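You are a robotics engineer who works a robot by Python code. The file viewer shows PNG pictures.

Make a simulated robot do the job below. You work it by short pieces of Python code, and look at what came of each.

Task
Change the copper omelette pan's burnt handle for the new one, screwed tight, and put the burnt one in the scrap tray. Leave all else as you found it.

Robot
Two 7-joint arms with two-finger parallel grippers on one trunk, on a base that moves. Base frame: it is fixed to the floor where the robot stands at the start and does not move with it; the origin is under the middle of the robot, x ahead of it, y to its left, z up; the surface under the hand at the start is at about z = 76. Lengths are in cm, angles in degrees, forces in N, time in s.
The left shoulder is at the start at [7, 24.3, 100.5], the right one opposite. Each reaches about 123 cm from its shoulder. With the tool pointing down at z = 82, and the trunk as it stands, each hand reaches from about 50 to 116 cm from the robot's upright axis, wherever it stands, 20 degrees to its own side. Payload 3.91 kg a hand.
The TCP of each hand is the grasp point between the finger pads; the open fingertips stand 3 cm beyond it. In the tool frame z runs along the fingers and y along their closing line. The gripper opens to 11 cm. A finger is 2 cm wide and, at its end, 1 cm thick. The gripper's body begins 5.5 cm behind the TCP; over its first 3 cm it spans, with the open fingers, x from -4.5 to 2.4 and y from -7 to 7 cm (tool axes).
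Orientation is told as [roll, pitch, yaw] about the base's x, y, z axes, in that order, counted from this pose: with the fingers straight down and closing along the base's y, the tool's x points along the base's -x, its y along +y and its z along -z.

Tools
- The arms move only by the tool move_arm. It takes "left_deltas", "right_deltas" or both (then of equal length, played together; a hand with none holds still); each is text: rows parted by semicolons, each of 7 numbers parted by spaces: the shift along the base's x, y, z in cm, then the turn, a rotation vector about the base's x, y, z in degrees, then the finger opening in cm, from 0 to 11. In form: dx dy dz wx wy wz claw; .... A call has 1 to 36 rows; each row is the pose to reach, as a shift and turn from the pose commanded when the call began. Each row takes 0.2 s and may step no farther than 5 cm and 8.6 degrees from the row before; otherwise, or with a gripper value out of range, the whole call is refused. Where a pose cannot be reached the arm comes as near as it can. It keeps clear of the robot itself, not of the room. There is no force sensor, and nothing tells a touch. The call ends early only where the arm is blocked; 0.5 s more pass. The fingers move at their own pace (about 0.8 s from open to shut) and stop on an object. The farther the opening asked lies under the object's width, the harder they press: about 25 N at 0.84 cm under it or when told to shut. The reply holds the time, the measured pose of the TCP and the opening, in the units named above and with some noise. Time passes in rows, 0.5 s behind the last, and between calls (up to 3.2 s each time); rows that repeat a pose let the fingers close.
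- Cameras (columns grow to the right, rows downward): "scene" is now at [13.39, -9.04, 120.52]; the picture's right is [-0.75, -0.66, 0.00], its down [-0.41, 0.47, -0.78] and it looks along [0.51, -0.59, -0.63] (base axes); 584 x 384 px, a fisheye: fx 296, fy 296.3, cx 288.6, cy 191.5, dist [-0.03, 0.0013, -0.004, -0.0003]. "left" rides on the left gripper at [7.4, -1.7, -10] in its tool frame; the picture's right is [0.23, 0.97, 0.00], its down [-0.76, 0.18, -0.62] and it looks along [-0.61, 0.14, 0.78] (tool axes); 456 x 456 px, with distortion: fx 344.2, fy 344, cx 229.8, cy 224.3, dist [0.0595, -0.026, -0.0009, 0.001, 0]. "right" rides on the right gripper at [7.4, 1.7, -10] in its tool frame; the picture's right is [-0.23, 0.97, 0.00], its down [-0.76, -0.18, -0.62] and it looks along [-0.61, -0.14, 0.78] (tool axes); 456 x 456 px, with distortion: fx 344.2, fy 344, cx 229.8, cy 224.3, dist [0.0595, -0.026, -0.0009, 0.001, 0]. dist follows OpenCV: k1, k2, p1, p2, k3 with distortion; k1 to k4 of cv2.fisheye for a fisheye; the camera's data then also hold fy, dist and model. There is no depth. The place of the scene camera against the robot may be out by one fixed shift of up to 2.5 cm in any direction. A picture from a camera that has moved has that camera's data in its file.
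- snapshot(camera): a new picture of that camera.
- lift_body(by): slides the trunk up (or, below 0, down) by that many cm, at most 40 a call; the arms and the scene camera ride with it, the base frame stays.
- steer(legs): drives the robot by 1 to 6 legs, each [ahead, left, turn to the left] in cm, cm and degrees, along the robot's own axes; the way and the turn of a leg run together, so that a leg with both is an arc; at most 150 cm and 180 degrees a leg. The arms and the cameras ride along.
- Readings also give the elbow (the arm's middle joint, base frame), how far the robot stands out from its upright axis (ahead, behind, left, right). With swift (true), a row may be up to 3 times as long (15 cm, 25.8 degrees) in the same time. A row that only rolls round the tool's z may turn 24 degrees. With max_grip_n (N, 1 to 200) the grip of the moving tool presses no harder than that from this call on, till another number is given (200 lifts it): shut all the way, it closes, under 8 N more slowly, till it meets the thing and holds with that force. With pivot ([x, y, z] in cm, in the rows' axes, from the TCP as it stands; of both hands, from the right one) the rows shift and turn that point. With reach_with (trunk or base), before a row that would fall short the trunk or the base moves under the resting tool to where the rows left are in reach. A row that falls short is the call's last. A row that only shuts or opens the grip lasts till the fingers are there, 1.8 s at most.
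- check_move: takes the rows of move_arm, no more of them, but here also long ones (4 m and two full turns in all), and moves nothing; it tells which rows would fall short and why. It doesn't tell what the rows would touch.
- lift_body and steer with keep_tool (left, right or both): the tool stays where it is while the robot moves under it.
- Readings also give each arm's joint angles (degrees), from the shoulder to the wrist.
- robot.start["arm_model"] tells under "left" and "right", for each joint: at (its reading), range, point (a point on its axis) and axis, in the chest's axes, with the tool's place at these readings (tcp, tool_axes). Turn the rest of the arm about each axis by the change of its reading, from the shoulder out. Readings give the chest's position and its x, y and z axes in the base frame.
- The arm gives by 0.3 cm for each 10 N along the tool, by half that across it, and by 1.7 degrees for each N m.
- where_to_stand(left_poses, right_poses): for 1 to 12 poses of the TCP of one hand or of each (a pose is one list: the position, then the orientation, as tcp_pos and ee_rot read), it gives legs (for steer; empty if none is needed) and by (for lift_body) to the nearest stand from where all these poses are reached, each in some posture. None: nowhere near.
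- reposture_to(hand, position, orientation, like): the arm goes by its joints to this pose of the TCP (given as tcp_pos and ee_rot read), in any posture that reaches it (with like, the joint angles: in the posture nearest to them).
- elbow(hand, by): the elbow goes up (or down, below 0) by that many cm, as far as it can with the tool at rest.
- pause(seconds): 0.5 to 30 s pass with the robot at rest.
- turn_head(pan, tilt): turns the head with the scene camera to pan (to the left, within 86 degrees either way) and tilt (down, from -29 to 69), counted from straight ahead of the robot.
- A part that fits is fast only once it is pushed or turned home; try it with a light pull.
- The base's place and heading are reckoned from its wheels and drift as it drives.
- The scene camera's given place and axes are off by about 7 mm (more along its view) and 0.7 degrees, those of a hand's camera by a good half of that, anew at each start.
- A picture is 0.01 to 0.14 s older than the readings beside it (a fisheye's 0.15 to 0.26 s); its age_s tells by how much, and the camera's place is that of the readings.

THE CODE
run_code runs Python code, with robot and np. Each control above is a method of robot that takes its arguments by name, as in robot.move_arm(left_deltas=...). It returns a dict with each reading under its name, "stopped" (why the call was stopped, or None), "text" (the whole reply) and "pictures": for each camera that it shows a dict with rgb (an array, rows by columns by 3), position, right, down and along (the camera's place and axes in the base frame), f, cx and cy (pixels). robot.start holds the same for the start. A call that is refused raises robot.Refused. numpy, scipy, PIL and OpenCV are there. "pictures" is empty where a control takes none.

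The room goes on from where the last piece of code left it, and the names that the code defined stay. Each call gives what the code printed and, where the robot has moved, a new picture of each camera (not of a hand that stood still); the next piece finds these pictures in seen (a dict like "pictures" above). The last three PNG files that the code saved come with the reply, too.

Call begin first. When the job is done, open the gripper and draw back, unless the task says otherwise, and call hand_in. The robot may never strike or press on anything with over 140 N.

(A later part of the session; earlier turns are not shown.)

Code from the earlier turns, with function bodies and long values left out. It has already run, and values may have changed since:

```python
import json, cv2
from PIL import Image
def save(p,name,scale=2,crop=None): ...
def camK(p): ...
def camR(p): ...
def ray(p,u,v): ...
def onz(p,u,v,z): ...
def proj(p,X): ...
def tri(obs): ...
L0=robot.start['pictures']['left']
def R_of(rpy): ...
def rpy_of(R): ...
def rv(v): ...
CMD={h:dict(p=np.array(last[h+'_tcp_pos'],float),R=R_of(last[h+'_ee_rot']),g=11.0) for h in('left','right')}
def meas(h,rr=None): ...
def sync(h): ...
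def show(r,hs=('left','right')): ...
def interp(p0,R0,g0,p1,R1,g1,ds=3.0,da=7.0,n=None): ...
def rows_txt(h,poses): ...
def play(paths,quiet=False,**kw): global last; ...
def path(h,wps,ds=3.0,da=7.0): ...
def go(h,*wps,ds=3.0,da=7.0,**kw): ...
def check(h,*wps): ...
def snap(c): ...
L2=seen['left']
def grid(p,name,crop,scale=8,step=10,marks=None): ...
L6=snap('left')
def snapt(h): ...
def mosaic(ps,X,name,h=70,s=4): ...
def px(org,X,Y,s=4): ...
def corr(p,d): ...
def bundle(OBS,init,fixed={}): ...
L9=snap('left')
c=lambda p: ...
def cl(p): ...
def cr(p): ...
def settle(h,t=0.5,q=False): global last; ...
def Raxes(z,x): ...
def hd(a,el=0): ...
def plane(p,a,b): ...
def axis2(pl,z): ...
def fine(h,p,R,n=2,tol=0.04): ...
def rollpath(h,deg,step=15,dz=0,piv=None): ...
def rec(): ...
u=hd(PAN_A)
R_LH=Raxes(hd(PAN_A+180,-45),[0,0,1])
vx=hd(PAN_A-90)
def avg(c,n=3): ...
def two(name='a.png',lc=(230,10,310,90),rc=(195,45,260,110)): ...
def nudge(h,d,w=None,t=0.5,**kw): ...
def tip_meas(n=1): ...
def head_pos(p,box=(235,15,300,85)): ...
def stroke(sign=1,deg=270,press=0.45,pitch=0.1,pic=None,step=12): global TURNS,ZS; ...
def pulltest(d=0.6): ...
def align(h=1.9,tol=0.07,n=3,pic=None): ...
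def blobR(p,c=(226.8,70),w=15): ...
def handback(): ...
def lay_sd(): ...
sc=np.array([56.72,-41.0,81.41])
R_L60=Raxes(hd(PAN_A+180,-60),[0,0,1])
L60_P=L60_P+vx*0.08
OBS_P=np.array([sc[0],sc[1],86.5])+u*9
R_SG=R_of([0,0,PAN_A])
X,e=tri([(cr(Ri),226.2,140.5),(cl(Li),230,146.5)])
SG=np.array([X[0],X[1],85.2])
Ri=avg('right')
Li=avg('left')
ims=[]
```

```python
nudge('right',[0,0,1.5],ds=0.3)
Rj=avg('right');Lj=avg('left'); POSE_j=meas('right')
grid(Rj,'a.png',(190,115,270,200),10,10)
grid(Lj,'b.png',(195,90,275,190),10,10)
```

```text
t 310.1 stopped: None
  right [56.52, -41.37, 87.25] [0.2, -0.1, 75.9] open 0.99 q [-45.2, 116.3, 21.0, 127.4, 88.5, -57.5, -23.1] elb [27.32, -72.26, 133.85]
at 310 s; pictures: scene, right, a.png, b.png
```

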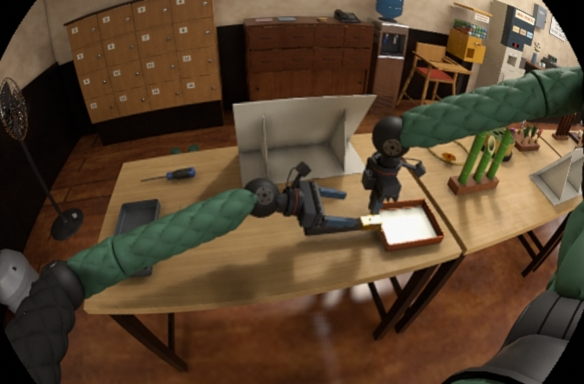

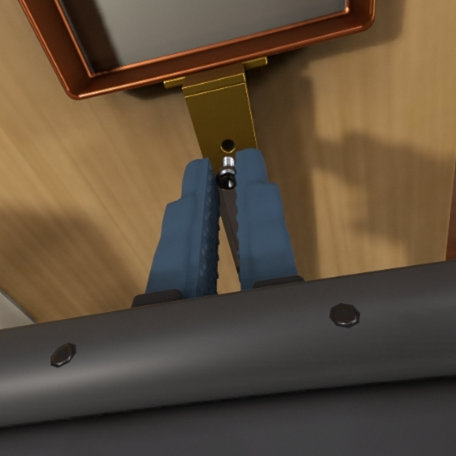

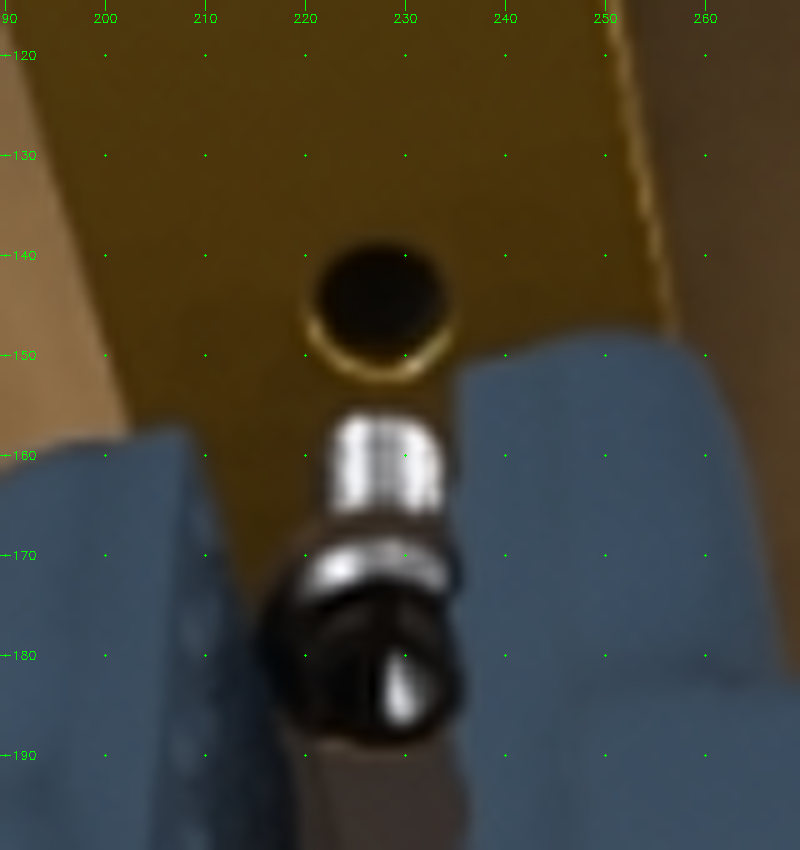

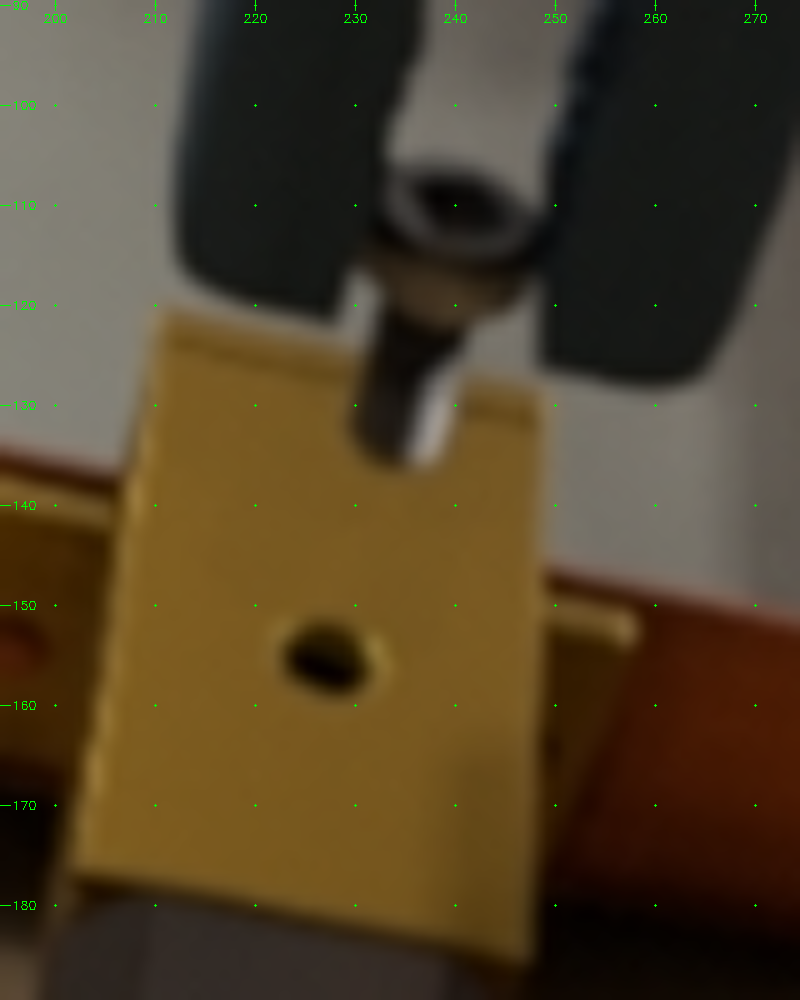

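```python
print('hole',tri([(cr(Rj),227.5,145.5),(cl(Lj),227.3,155)]))
Xt,e=tri([(cr(Rj),228,160),(cl(Lj),234.2,133)]);print('shank end',Xt,e,POSE_j[1].T@(Xt-POSE_j[0]))
Xh,e=tri([(cr(Rj),227,181.5),(cl(Lj),240,110)]);print('head',Xh,e,POSE_j[1].T@(Xh-POSE_j[0]))
PARK=np.array([sc[0],sc[1],93])-u*5
go('right',(CMD['right']['p']+[0,0,4],),(PARK,[0,0,-14]),quiet=True)
sync('left')
go('left',(OBS_P+u*3+[0,0,3],),(L60_P+[0,0,7]+u*1,R_L60,6),(L60_P+[0,0,4],),quiet=True)
go('left',(L60_P,),ds=1.0,quiet=True); fine('left',L60_P,R_L60,n=1)
go('left',(None,None,0),quiet=True,max_grip_n=200); settle(['left','right'])
PULL0=meas('left'); c0=CMD['left']['p'].copy()
B0=avg('right')
nudge('left',u*1.0,ds=0.15)
B1=avg('right')
Image.fromarray(np.vstack([cv2.resize(q['rgb'][30:200,150:456],None,fx=3,fy=3,interpolation=cv2.INTER_CUBIC) for q in (B0,B1)])).save('a.png')
```

```text
hole (array([ 56.57, -41.33,  81.2 ]), [0.03, 0.03])
shank end [ 56.5  -41.43  82.95] [0.03, 0.03] [ 0.07 -0.01  4.3 ]
head [ 56.59 -41.37  84.68] [0.02, 0.02] [-0.01 -0.07  2.57]
t 318.8 stopped: None
  left [59.45, -30.87, 80.87] [0.3, 29.8, 75.7] open 6.0 q [83.6, 6.8, -105.5, 98.7, 88.1, -45.6, 165.7] elb [60.68, 27.1, 111.26]
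t 320.0 stopped: None
  left [59.43, -30.8, 80.9] [0.4, 29.9, 75.5] open 2.92 q [83.6, 6.8, -105.4, 98.7, 88.2, -45.7, 165.6] elb [60.84, 27.01, 111.32]
  right [55.57, -45.89, 93.08] [0.0, 0.3, -14.1] open 0.99 q [-31.0, 108.4, 15.4, 127.8, 92.3, -67.2, 58.8] elb [19.07, -74.94, 131.98]
t 322.4 stopped: None
  left [59.63, -29.74, 80.91] [0.4, 29.9, 75.7] open 2.92 q [84.2, 7.8, -105.8, 99.5, 88.8, -45.4, 165.3] elb [60.92, 28.1, 111.61]
at 322 s; pictures: scene, right, left, a.png
```

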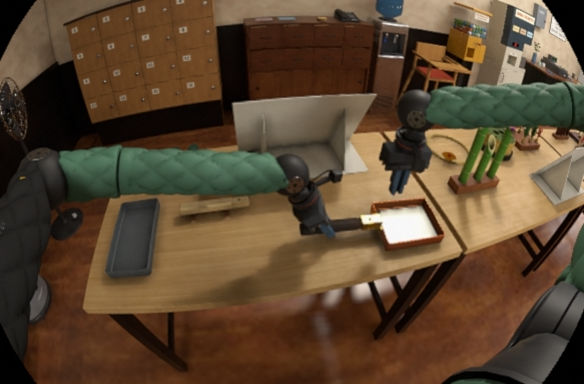

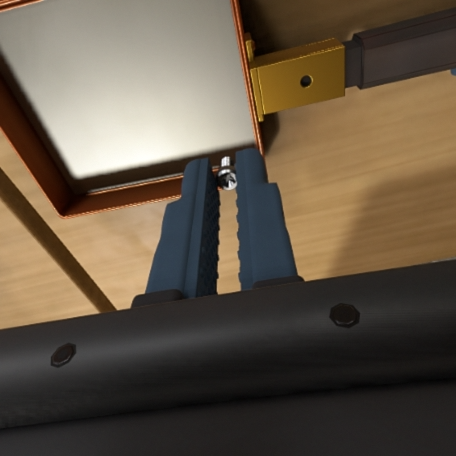

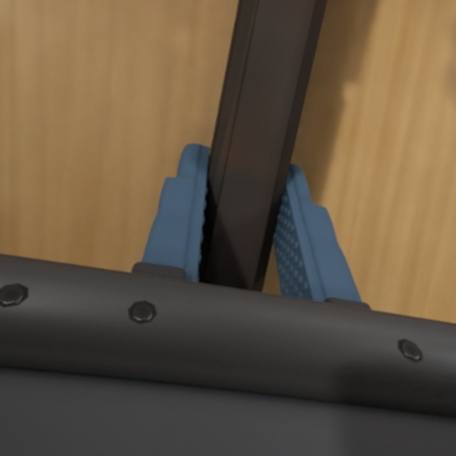

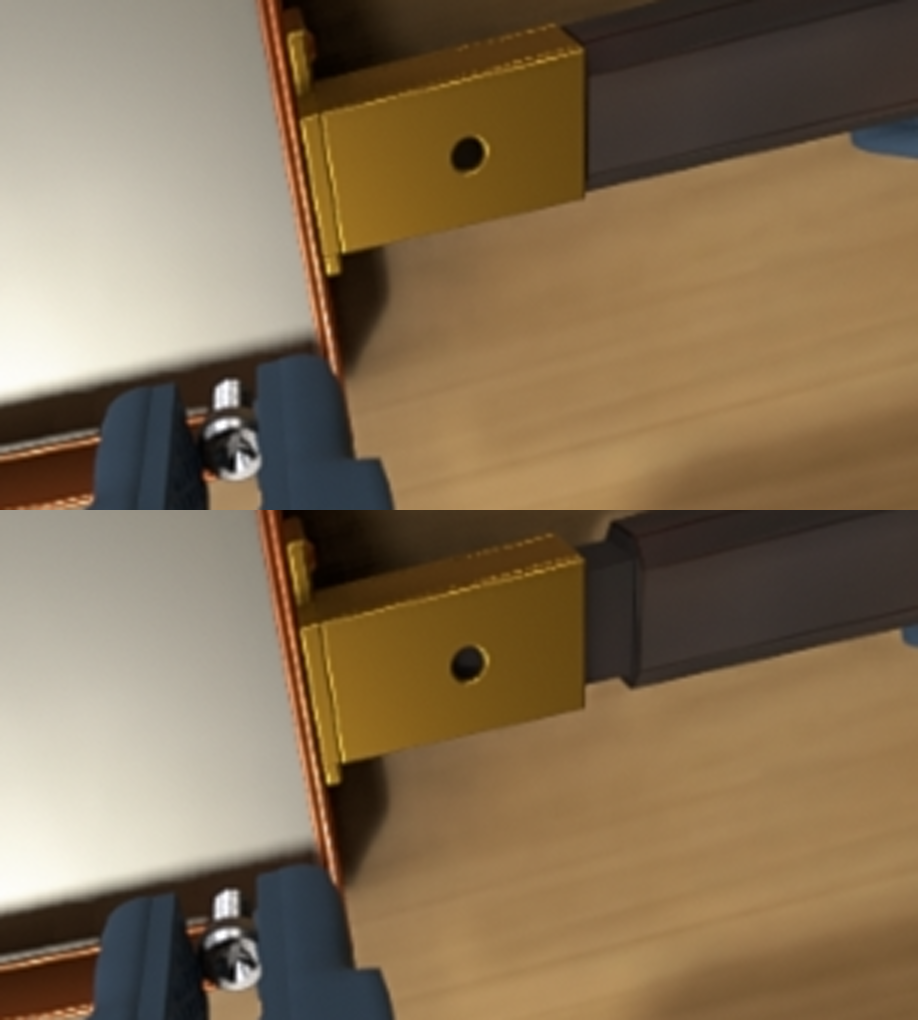

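```python
nudge('left',u*2.0,ds=0.25)
B2=avg('right')
nudge('left',u*2.3,ds=0.25)
B3=avg('right'); S3=avg('scene'); OUT_POSE=meas('left')
Image.fromarray(np.vstack([cv2.resize(q['rgb'][0:160,220:456],None,fx=4,fy=4,interpolation=cv2.INTER_CUBIC) for q in (B2,B3)])).save('a.png')
save(S3,'b.png',8,(300,190,420,260))
```

```text
t 324.7 stopped: None
  left [59.89, -27.86, 80.72] [0.5, 30.0, 76.0] open 2.92 q [84.2, 9.7, -105.8, 100.9, 88.5, -45.4, 165.0] elb [60.44, 29.94, 111.67]
t 327.7 stopped: None
  left [60.7, -25.71, 80.83] [0.5, 30.0, 75.8] open 2.92 q [83.8, 12.0, -105.9, 101.8, 88.8, -45.4, 163.0] elb [60.09, 32.08, 112.09]
at 328 s; pictures: scene, left, a.png, b.png
```

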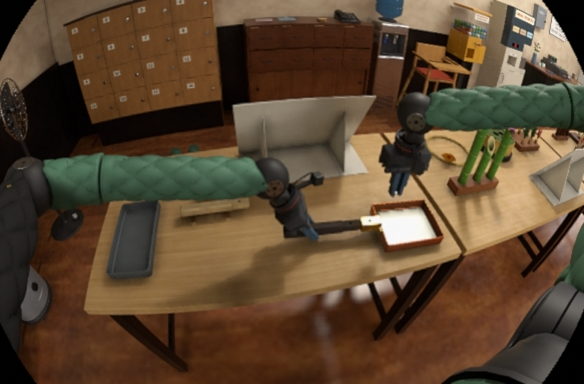

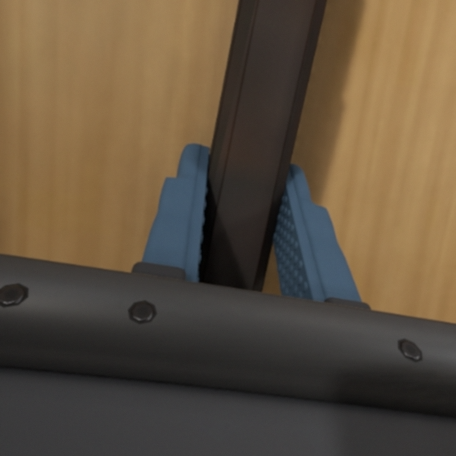

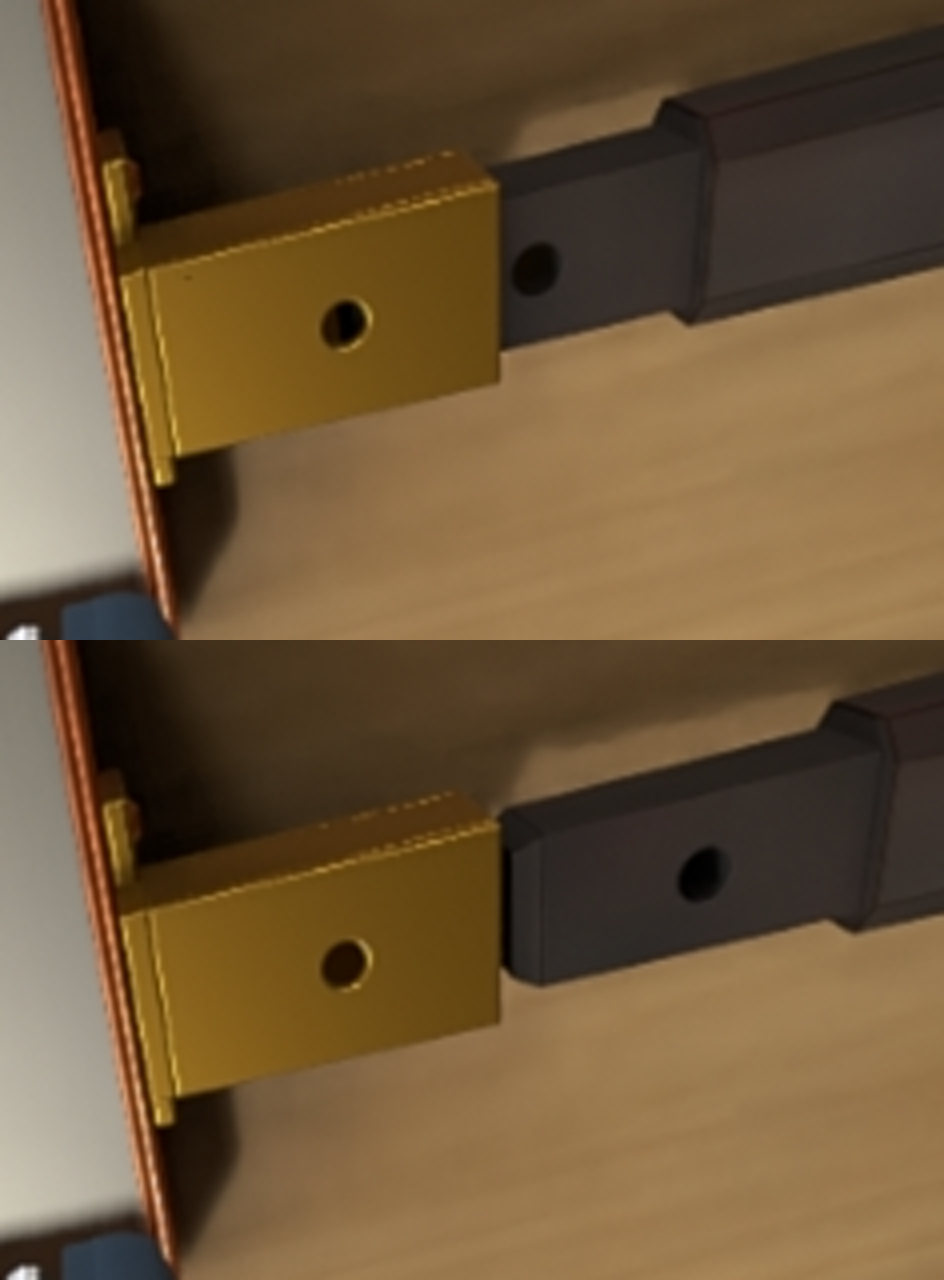

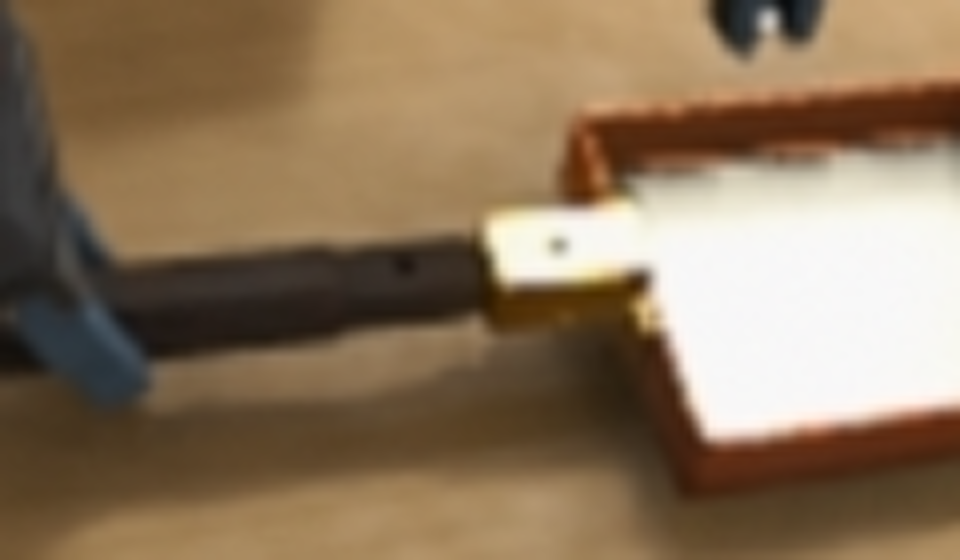

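```python
Sx=avg('scene')
R_TR=Raxes(hd(172,-60),[0,0,1])
wps=[(CMD['left']['p']+u*2,),(CMD['left']['p']+u*4+[0,0,10],),([72,0,92],Raxes(hd(215,-60),[0,0,1])),([77,21,91],R_TR)]
rr=check('left',*wps,([77,21,79],))
if 'every row' in rr['text']:
    go('left',*wps,quiet=True); settle('left')
    Lt=avg('left'); save(Lt,'a.png',2)
```

```text
every row is in reach
t 333.0 stopped: None
  left [77.03, 21.08, 91.08] [0.5, 30.2, -7.8] open 2.92 q [88.2, 39.0, -98.4, 89.2, 108.4, -102.8, 43.2] elb [51.16, 55.39, 116.83]
at 333 s; pictures: scene, left, a.png
```

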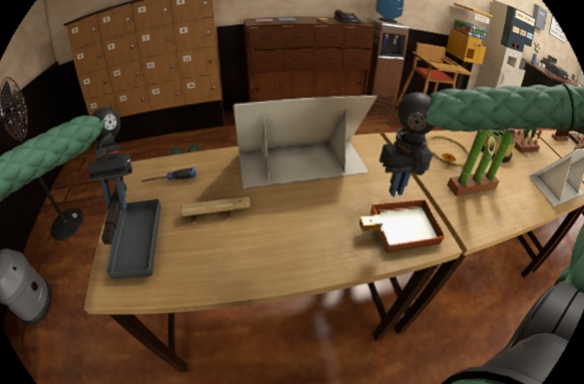

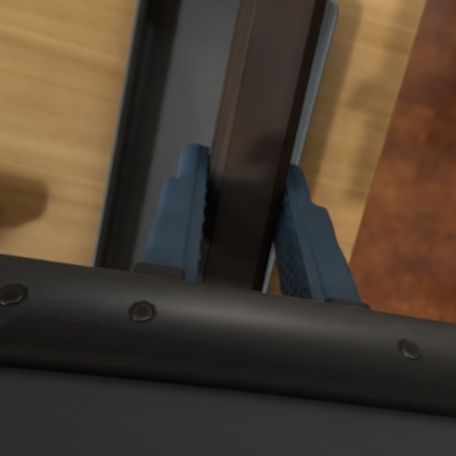

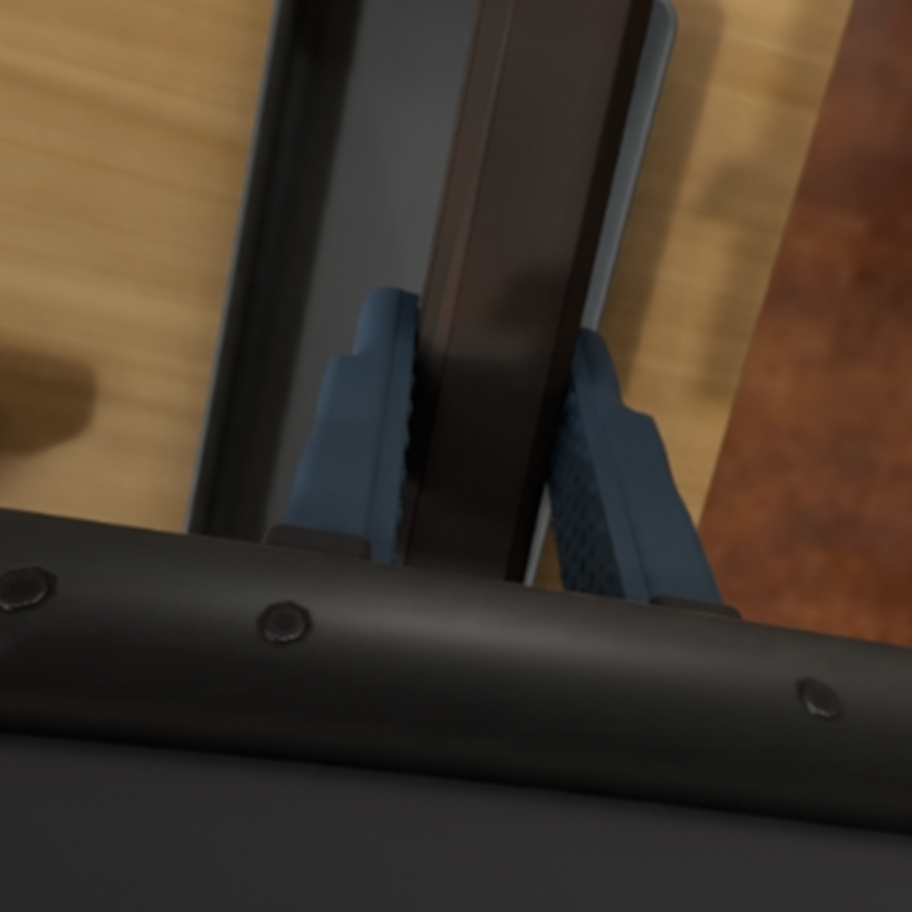

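```python
print(tri([(cl(L2),372,100),(cl(L6),340,190),(cl(L9),391,178),(cl(L0),425,156)]))
for z in (78.5,79.5):
    print(z,[onz(cl(Lt),*q,z)[:2] for q in ((137,0),(93,266),(339,10),(302,165),(262,290))])
    print('  L2',[onz(cl(L2),*q,z)[:2] for q in ((372,100),(446,135),(437,0))])
    print('  S',[onz(Sx,*q,z)[:2] for q in ((108,271),(153,269),(160,200),(122,203))])
pm,Rm=meas('left'); h_=hd(172)
print('handle ends',pm+h_*12.9,pm-h_*6.5)
```

```text
(array([87.01, 12.43, 75.94]), [0.11, 0.24, 0.03, 0.1])
78.5 [array([65.03, 15.41]), array([82.67, 12.59]), array([64.14, 28.86]), array([74.62, 27.35]), array([84.3 , 25.08])]
  L2 [array([86.43, 11.31]), array([88.84, 24.66]), array([74.02, 13.04])]
  S [array([64.56, 29.19]), array([62.  , 15.55]), array([87.45, 12.34]), array([90.72, 25.97])]
79.5 [array([65.44, 15.55]), array([82.38, 12.84]), array([64.59, 28.47]), array([74.64, 27.01]), array([83.94, 24.83])]
  L2 [array([86.18, 10.83]), array([88.55, 23.92]), array([74.02, 12.52])]
  S [array([63.75, 28.62]), array([61.24, 15.22]), array([86.25, 12.06]), array([89.48, 25.46])]
handle ends [64.26 22.88 91.08] [83.47 20.18 91.08]
at 333 s; pictures: none, as the robot has not moved
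```

```python
R_TR2=Raxes(hd(171.5,-64),[0,0,1]); TP=np.array([78.7,20.1,79.7])
sync('left')
go('left',(TP+[0,0,6],R_TR2),quiet=True); fine('left',TP+[0,0,6],R_TR2,n=1)
go('left',(TP,),ds=0.7,quiet=True); settle('left')
save(avg('left'),'a.png',2); save(avg('scene'),'b.png',6,(80,150,220,290))
```

```text
t 335.3 stopped: None
  left [78.71, 20.16, 85.77] [0.4, 26.3, -8.3] open 2.92 q [85.4, 37.3, -99.3, 86.9, 103.8, -97.4, 41.2] elb [51.71, 54.21, 114.21]
t 338.0 stopped: None
  left [78.48, 20.04, 80.04] [0.4, 26.3, -8.3] open 2.92 q [82.0, 36.1, -100.5, 84.6, 101.4, -94.2, 39.7] elb [52.27, 53.29, 111.56]
at 338 s; pictures: scene, left, a.png, b.png
```

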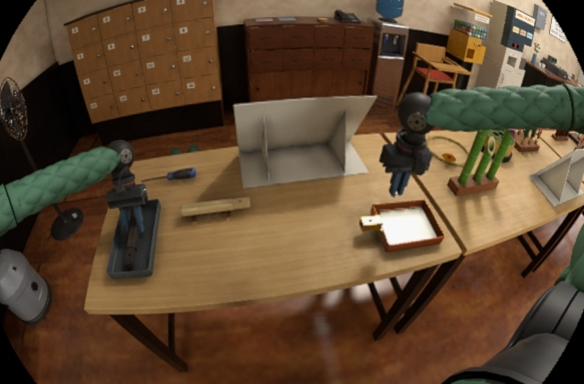

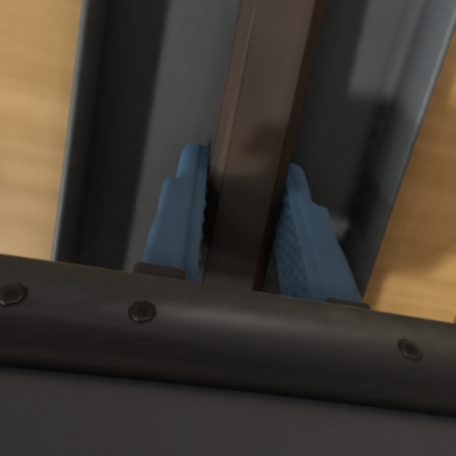

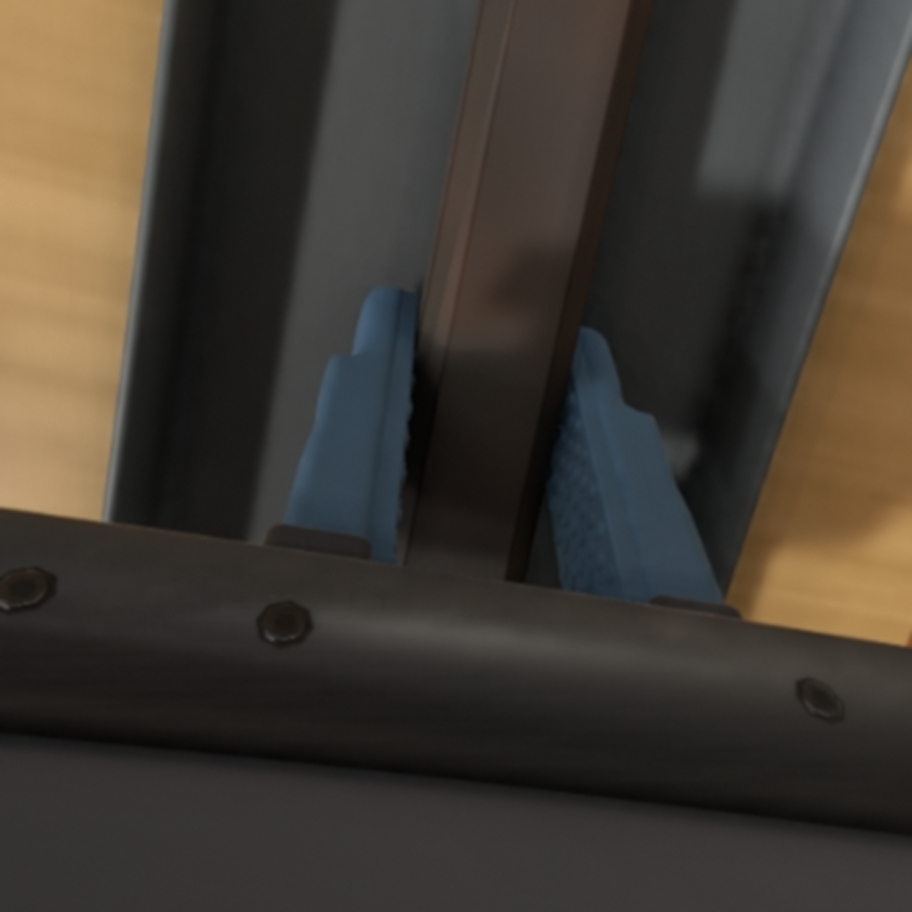

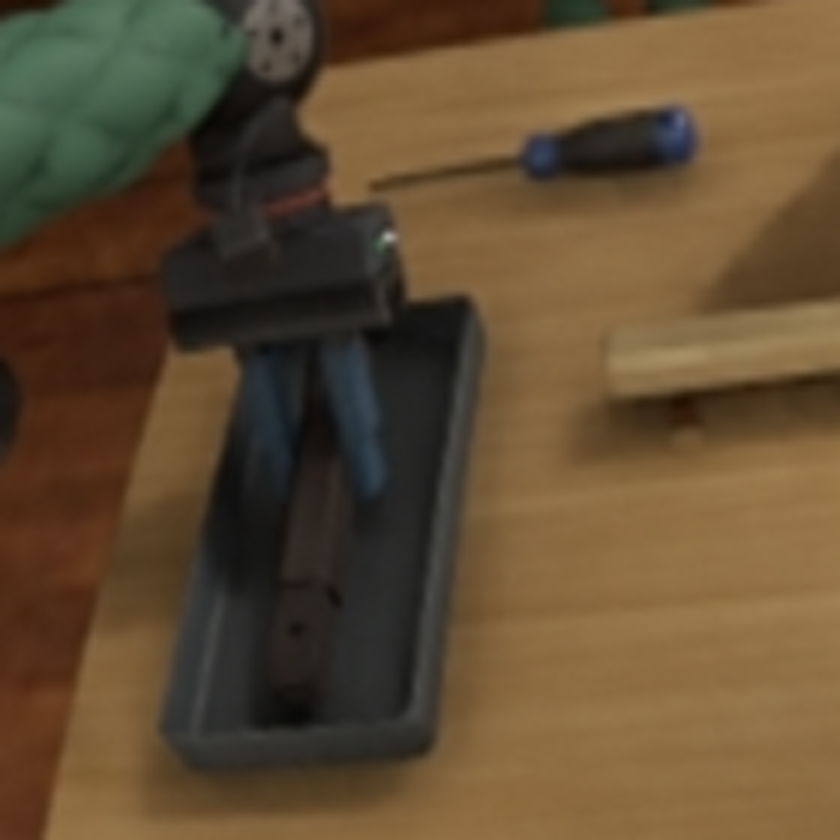

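```python
nudge('left',[0,0,0.3])
go('left',(None,None,3.6),quiet=True); settle('left',0.5,True)
go('left',(None,None,5.5),quiet=True)
go('left',(CMD['left']['p']+[0,0,12],),ds=1.5,quiet=True); settle('left')
save(avg('left'),'a.png',2); save(avg('scene'),'b.png',6,(80,150,260,290))
```

```text
t 339.0 stopped: None
  left [78.59, 20.08, 80.23] [0.4, 26.3, -8.3] open 2.92 q [82.1, 36.2, -100.4, 84.7, 101.5, -94.3, 39.7] elb [52.03, 53.2, 111.94]
t 344.1 stopped: None
  left [78.74, 20.1, 92.08] [0.3, 25.9, -8.3] open 5.49 q [88.9, 38.2, -97.5, 88.8, 106.3, -100.8, 42.7] elb [51.65, 54.77, 117.22]
at 344 s; pictures: scene, left, a.png, b.png
```

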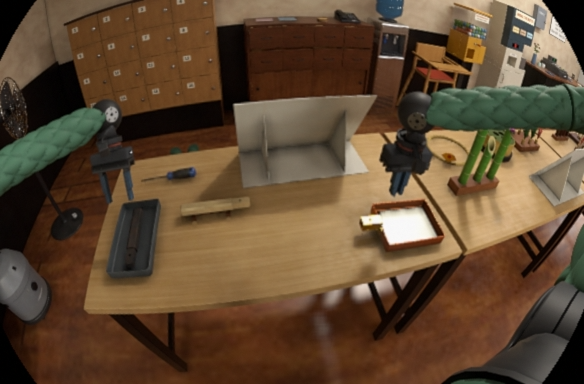

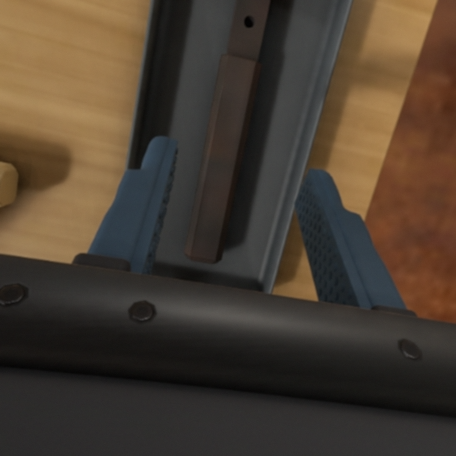

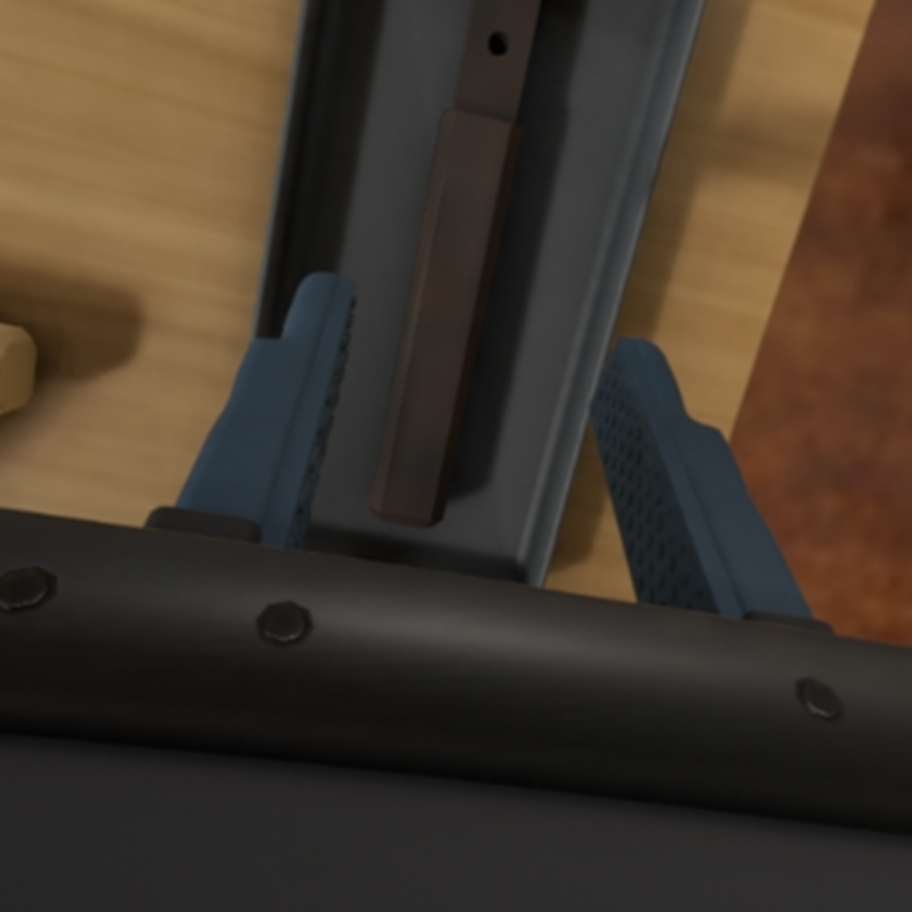

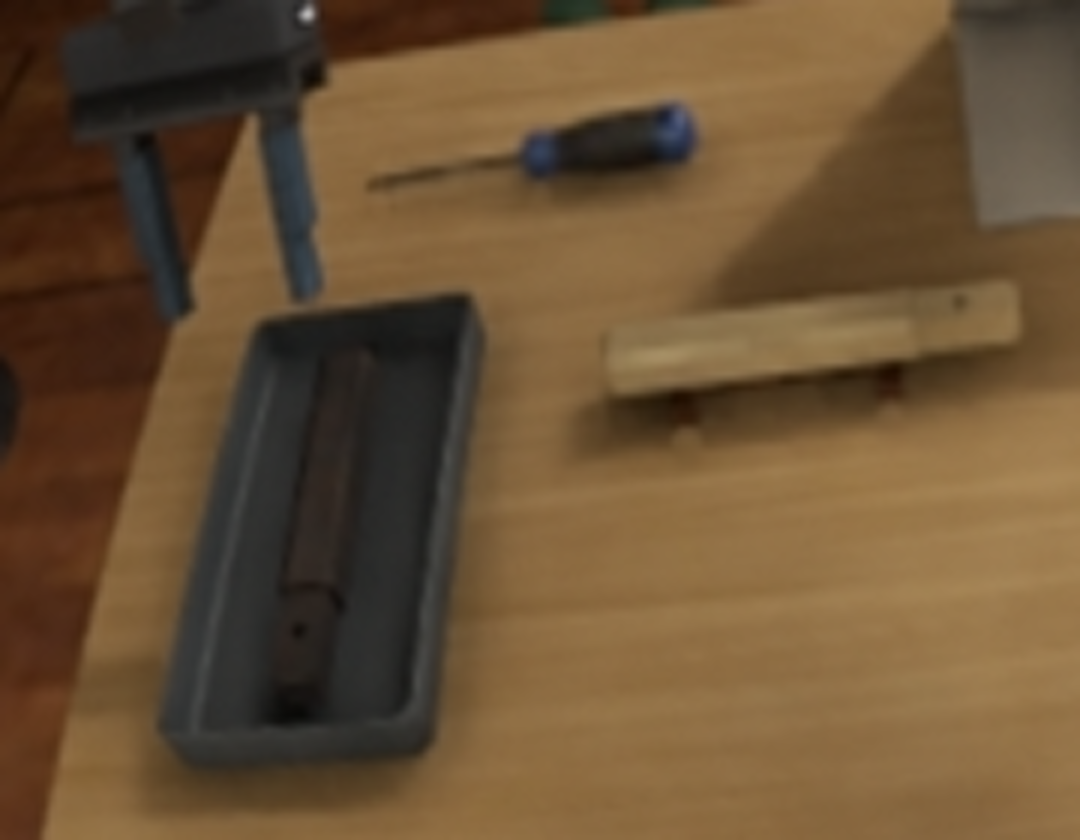

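```python
NH_A=80.7; un=hd(NH_A); NH_H=np.array([77.18,-11.72,79.32])
R_NH=Raxes(hd(NH_A+180,-45),[0,0,1]); NH_P=np.array([NH_H[0],NH_H[1],79.7])+un*8.8
go('left',([79,10,92],Raxes(hd(215,-55),[0,0,1])),(NH_P+un*1+[0,0,8],R_NH,6),quiet=True); settle('left')
Lk=avg('left')
go('left',(NH_P-un*2.0+[0,0,4.5],),quiet=True); settle('left')
Ll=avg('left')
m=[NH_H+un*s+[0,0,dz] for s,dz in ((0,0),(2.3,0.3),(6,0.3),(10,0.3),(14,0.3))]
grid(Lk,'a.png',(120,0,340,300),3,20,marks=proj(cl(Lk),m)); grid(Ll,'b.png',(120,0,340,300),3,20,marks=proj(cl(Ll),m))
```

```text
t 348.8 stopped: None
  left [78.73, -2.24, 87.77] [0.0, 45.2, 80.6] open 6.01 q [81.1, 35.1, -95.0, 94.6, 118.0, -48.4, 124.2] elb [52.82, 52.43, 110.64]
t 350.2 stopped: None
  left [78.27, -5.15, 84.45] [0.0, 45.2, 80.6] open 6.01 q [79.7, 32.1, -96.8, 93.1, 116.8, -45.5, 124.5] elb [53.87, 49.86, 109.34]
at 350 s; pictures: scene, left, a.png, b.png
```

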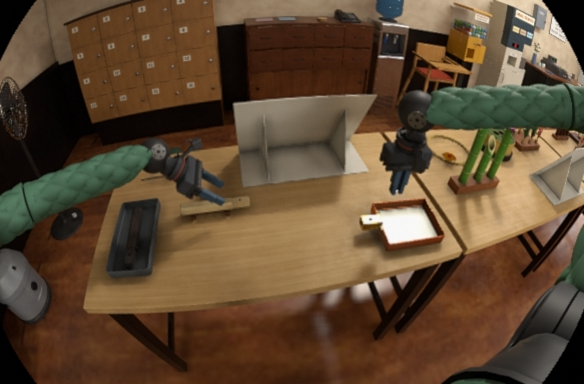

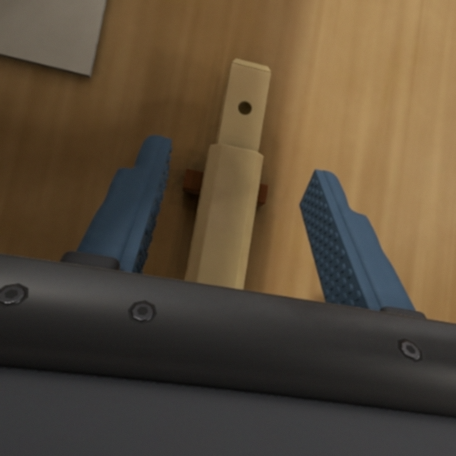

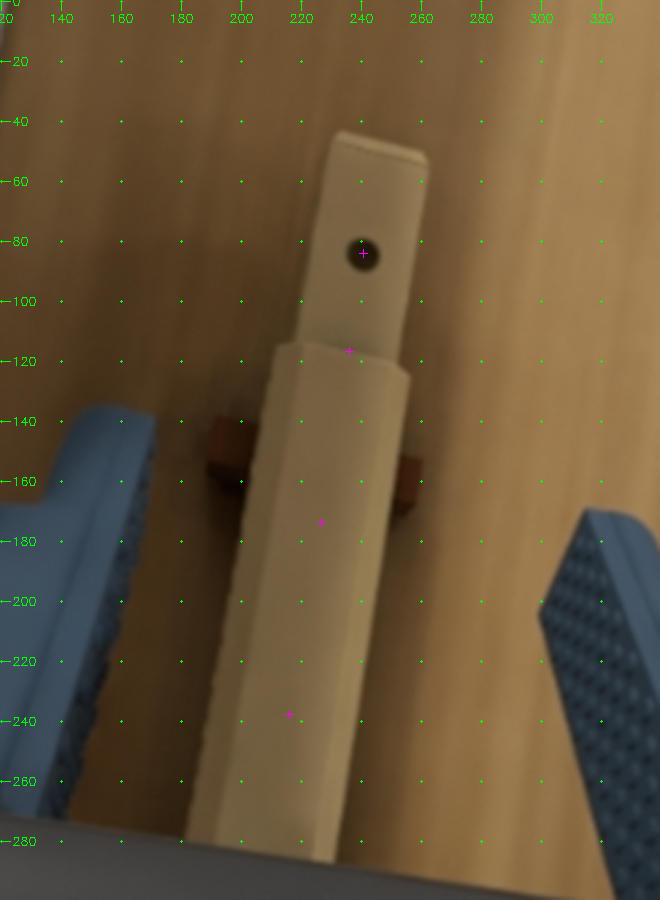

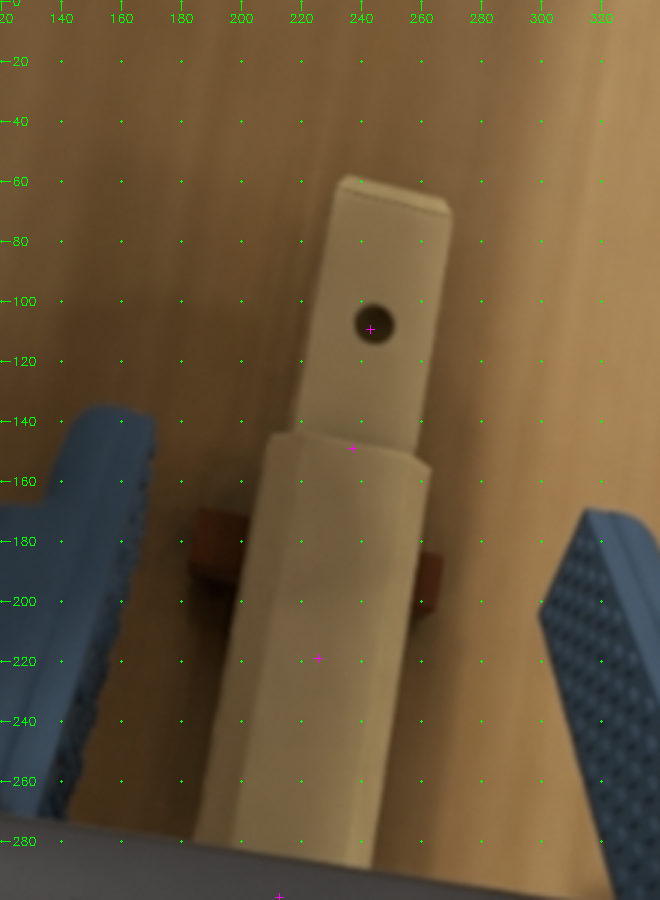

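```python
for q in ((183,187),(186,169),(266,202),(267,185)):
    X=onz(cl(Ll),*q,77.25); print((X-NH_H)@un)
print('finger reach',8.8-3*0.707-0.707)
go('left',(NH_P+[0,0,4],),quiet=True)
go('left',(NH_P,),ds=0.8,quiet=True); fine('left',NH_P,R_NH,n=1)
save(avg('left'),'a.png',2)
```

```text
4.319824922989516
3.2589589252260978
4.262836707631802
3.244809728275806
finger reach 5.972
t 353.8 stopped: None
  left [78.66, -3.05, 79.72] [0.0, 45.0, 80.6] open 6.01 q [75.8, 33.0, -96.1, 91.0, 116.2, -45.5, 120.4] elb [52.64, 50.35, 106.1]
at 354 s; pictures: scene, left, a.png
```

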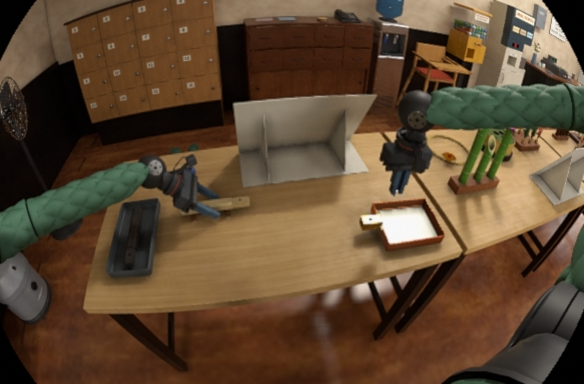

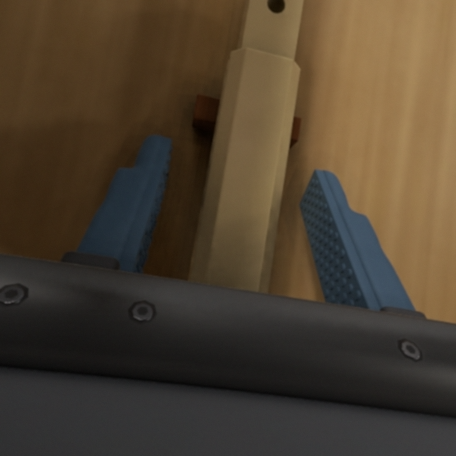

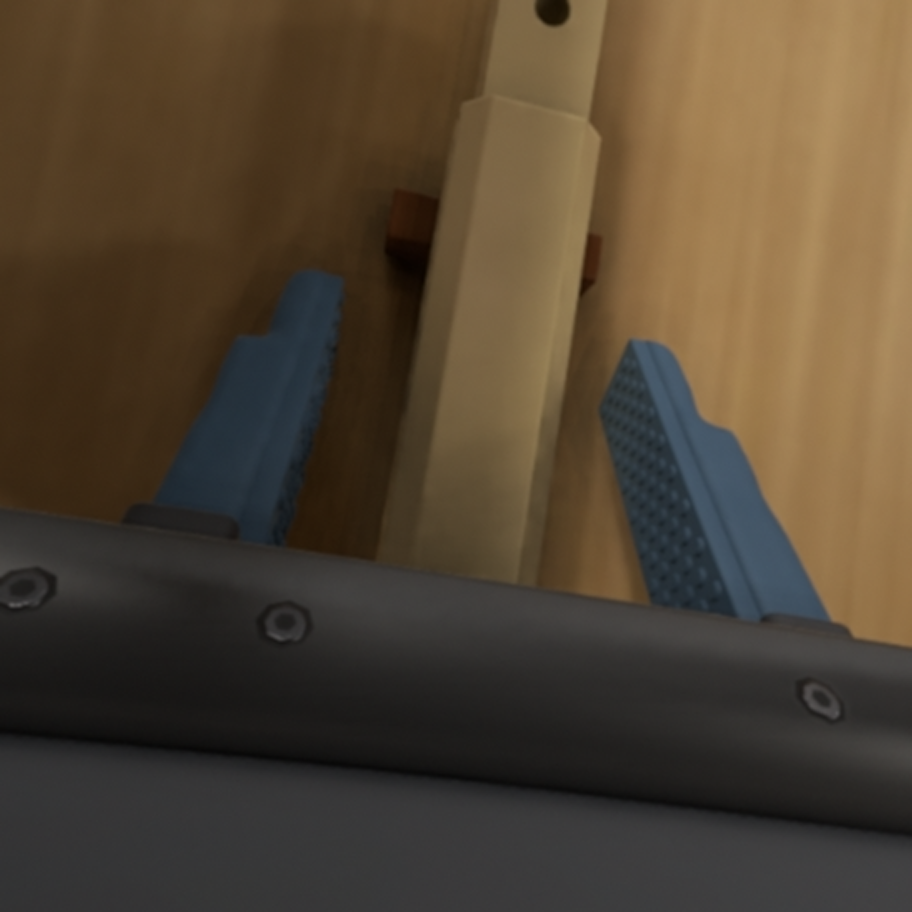

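```python
go('left',(None,None,0),quiet=True); settle('left'); NH_GRIP=meas('left')
Lm=avg('left')
go('left',(CMD['left']['p']+[0,0,6],),ds=1.0,quiet=True)
HOLE=np.array([56.6,-41.3,81.15])
INS_P=np.array([HOLE[0],HOLE[1],81.15])+u*(8.8+6.5)
go('left',(INS_P+u*2+[0,0,5],R_LH),ds=2.0,quiet=True)
go('left',(INS_P,),ds=1.0,quiet=True); fine('left',INS_P,R_LH,n=1)
B4=avg('right'); Ln=avg('left')
Image.fromarray(np.vstack([cv2.resize(q['rgb'][0:160,220:456],None,fx=4,fy=4,interpolation=cv2.INTER_CUBIC) for q in (B3,B4)])).save('a.png')
Image.fromarray(np.hstack([cv2.resize(q['rgb'][0:300,170:340],None,fx=3,fy=3,interpolation=cv2.INTER_CUBIC) for q in (Lm,Ln)])).save('b.png')
S4=avg('scene')
Image.fromarray(np.vstack([cv2.resize(q['rgb'][195:250,300:410],None,fx=9,fy=9,interpolation=cv2.INTER_CUBIC) for q in (S3,S4)])).save('c.png')
```

```text
t 355.4 stopped: None
  left [78.65, -3.06, 79.7] [0.4, 45.0, 80.8] open 2.85 q [75.9, 32.9, -96.1, 90.9, 116.2, -45.7, 120.6] elb [53.09, 50.89, 106.34]
t 363.8 stopped: None
  left [60.4, -26.41, 81.17] [-0.1, 45.1, 75.6] open 2.85 q [82.9, 14.6, -107.3, 102.4, 97.7, -30.0, 153.1] elb [59.72, 34.55, 110.52]
at 364 s; pictures: scene, left, a.png, b.png, c.png
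```

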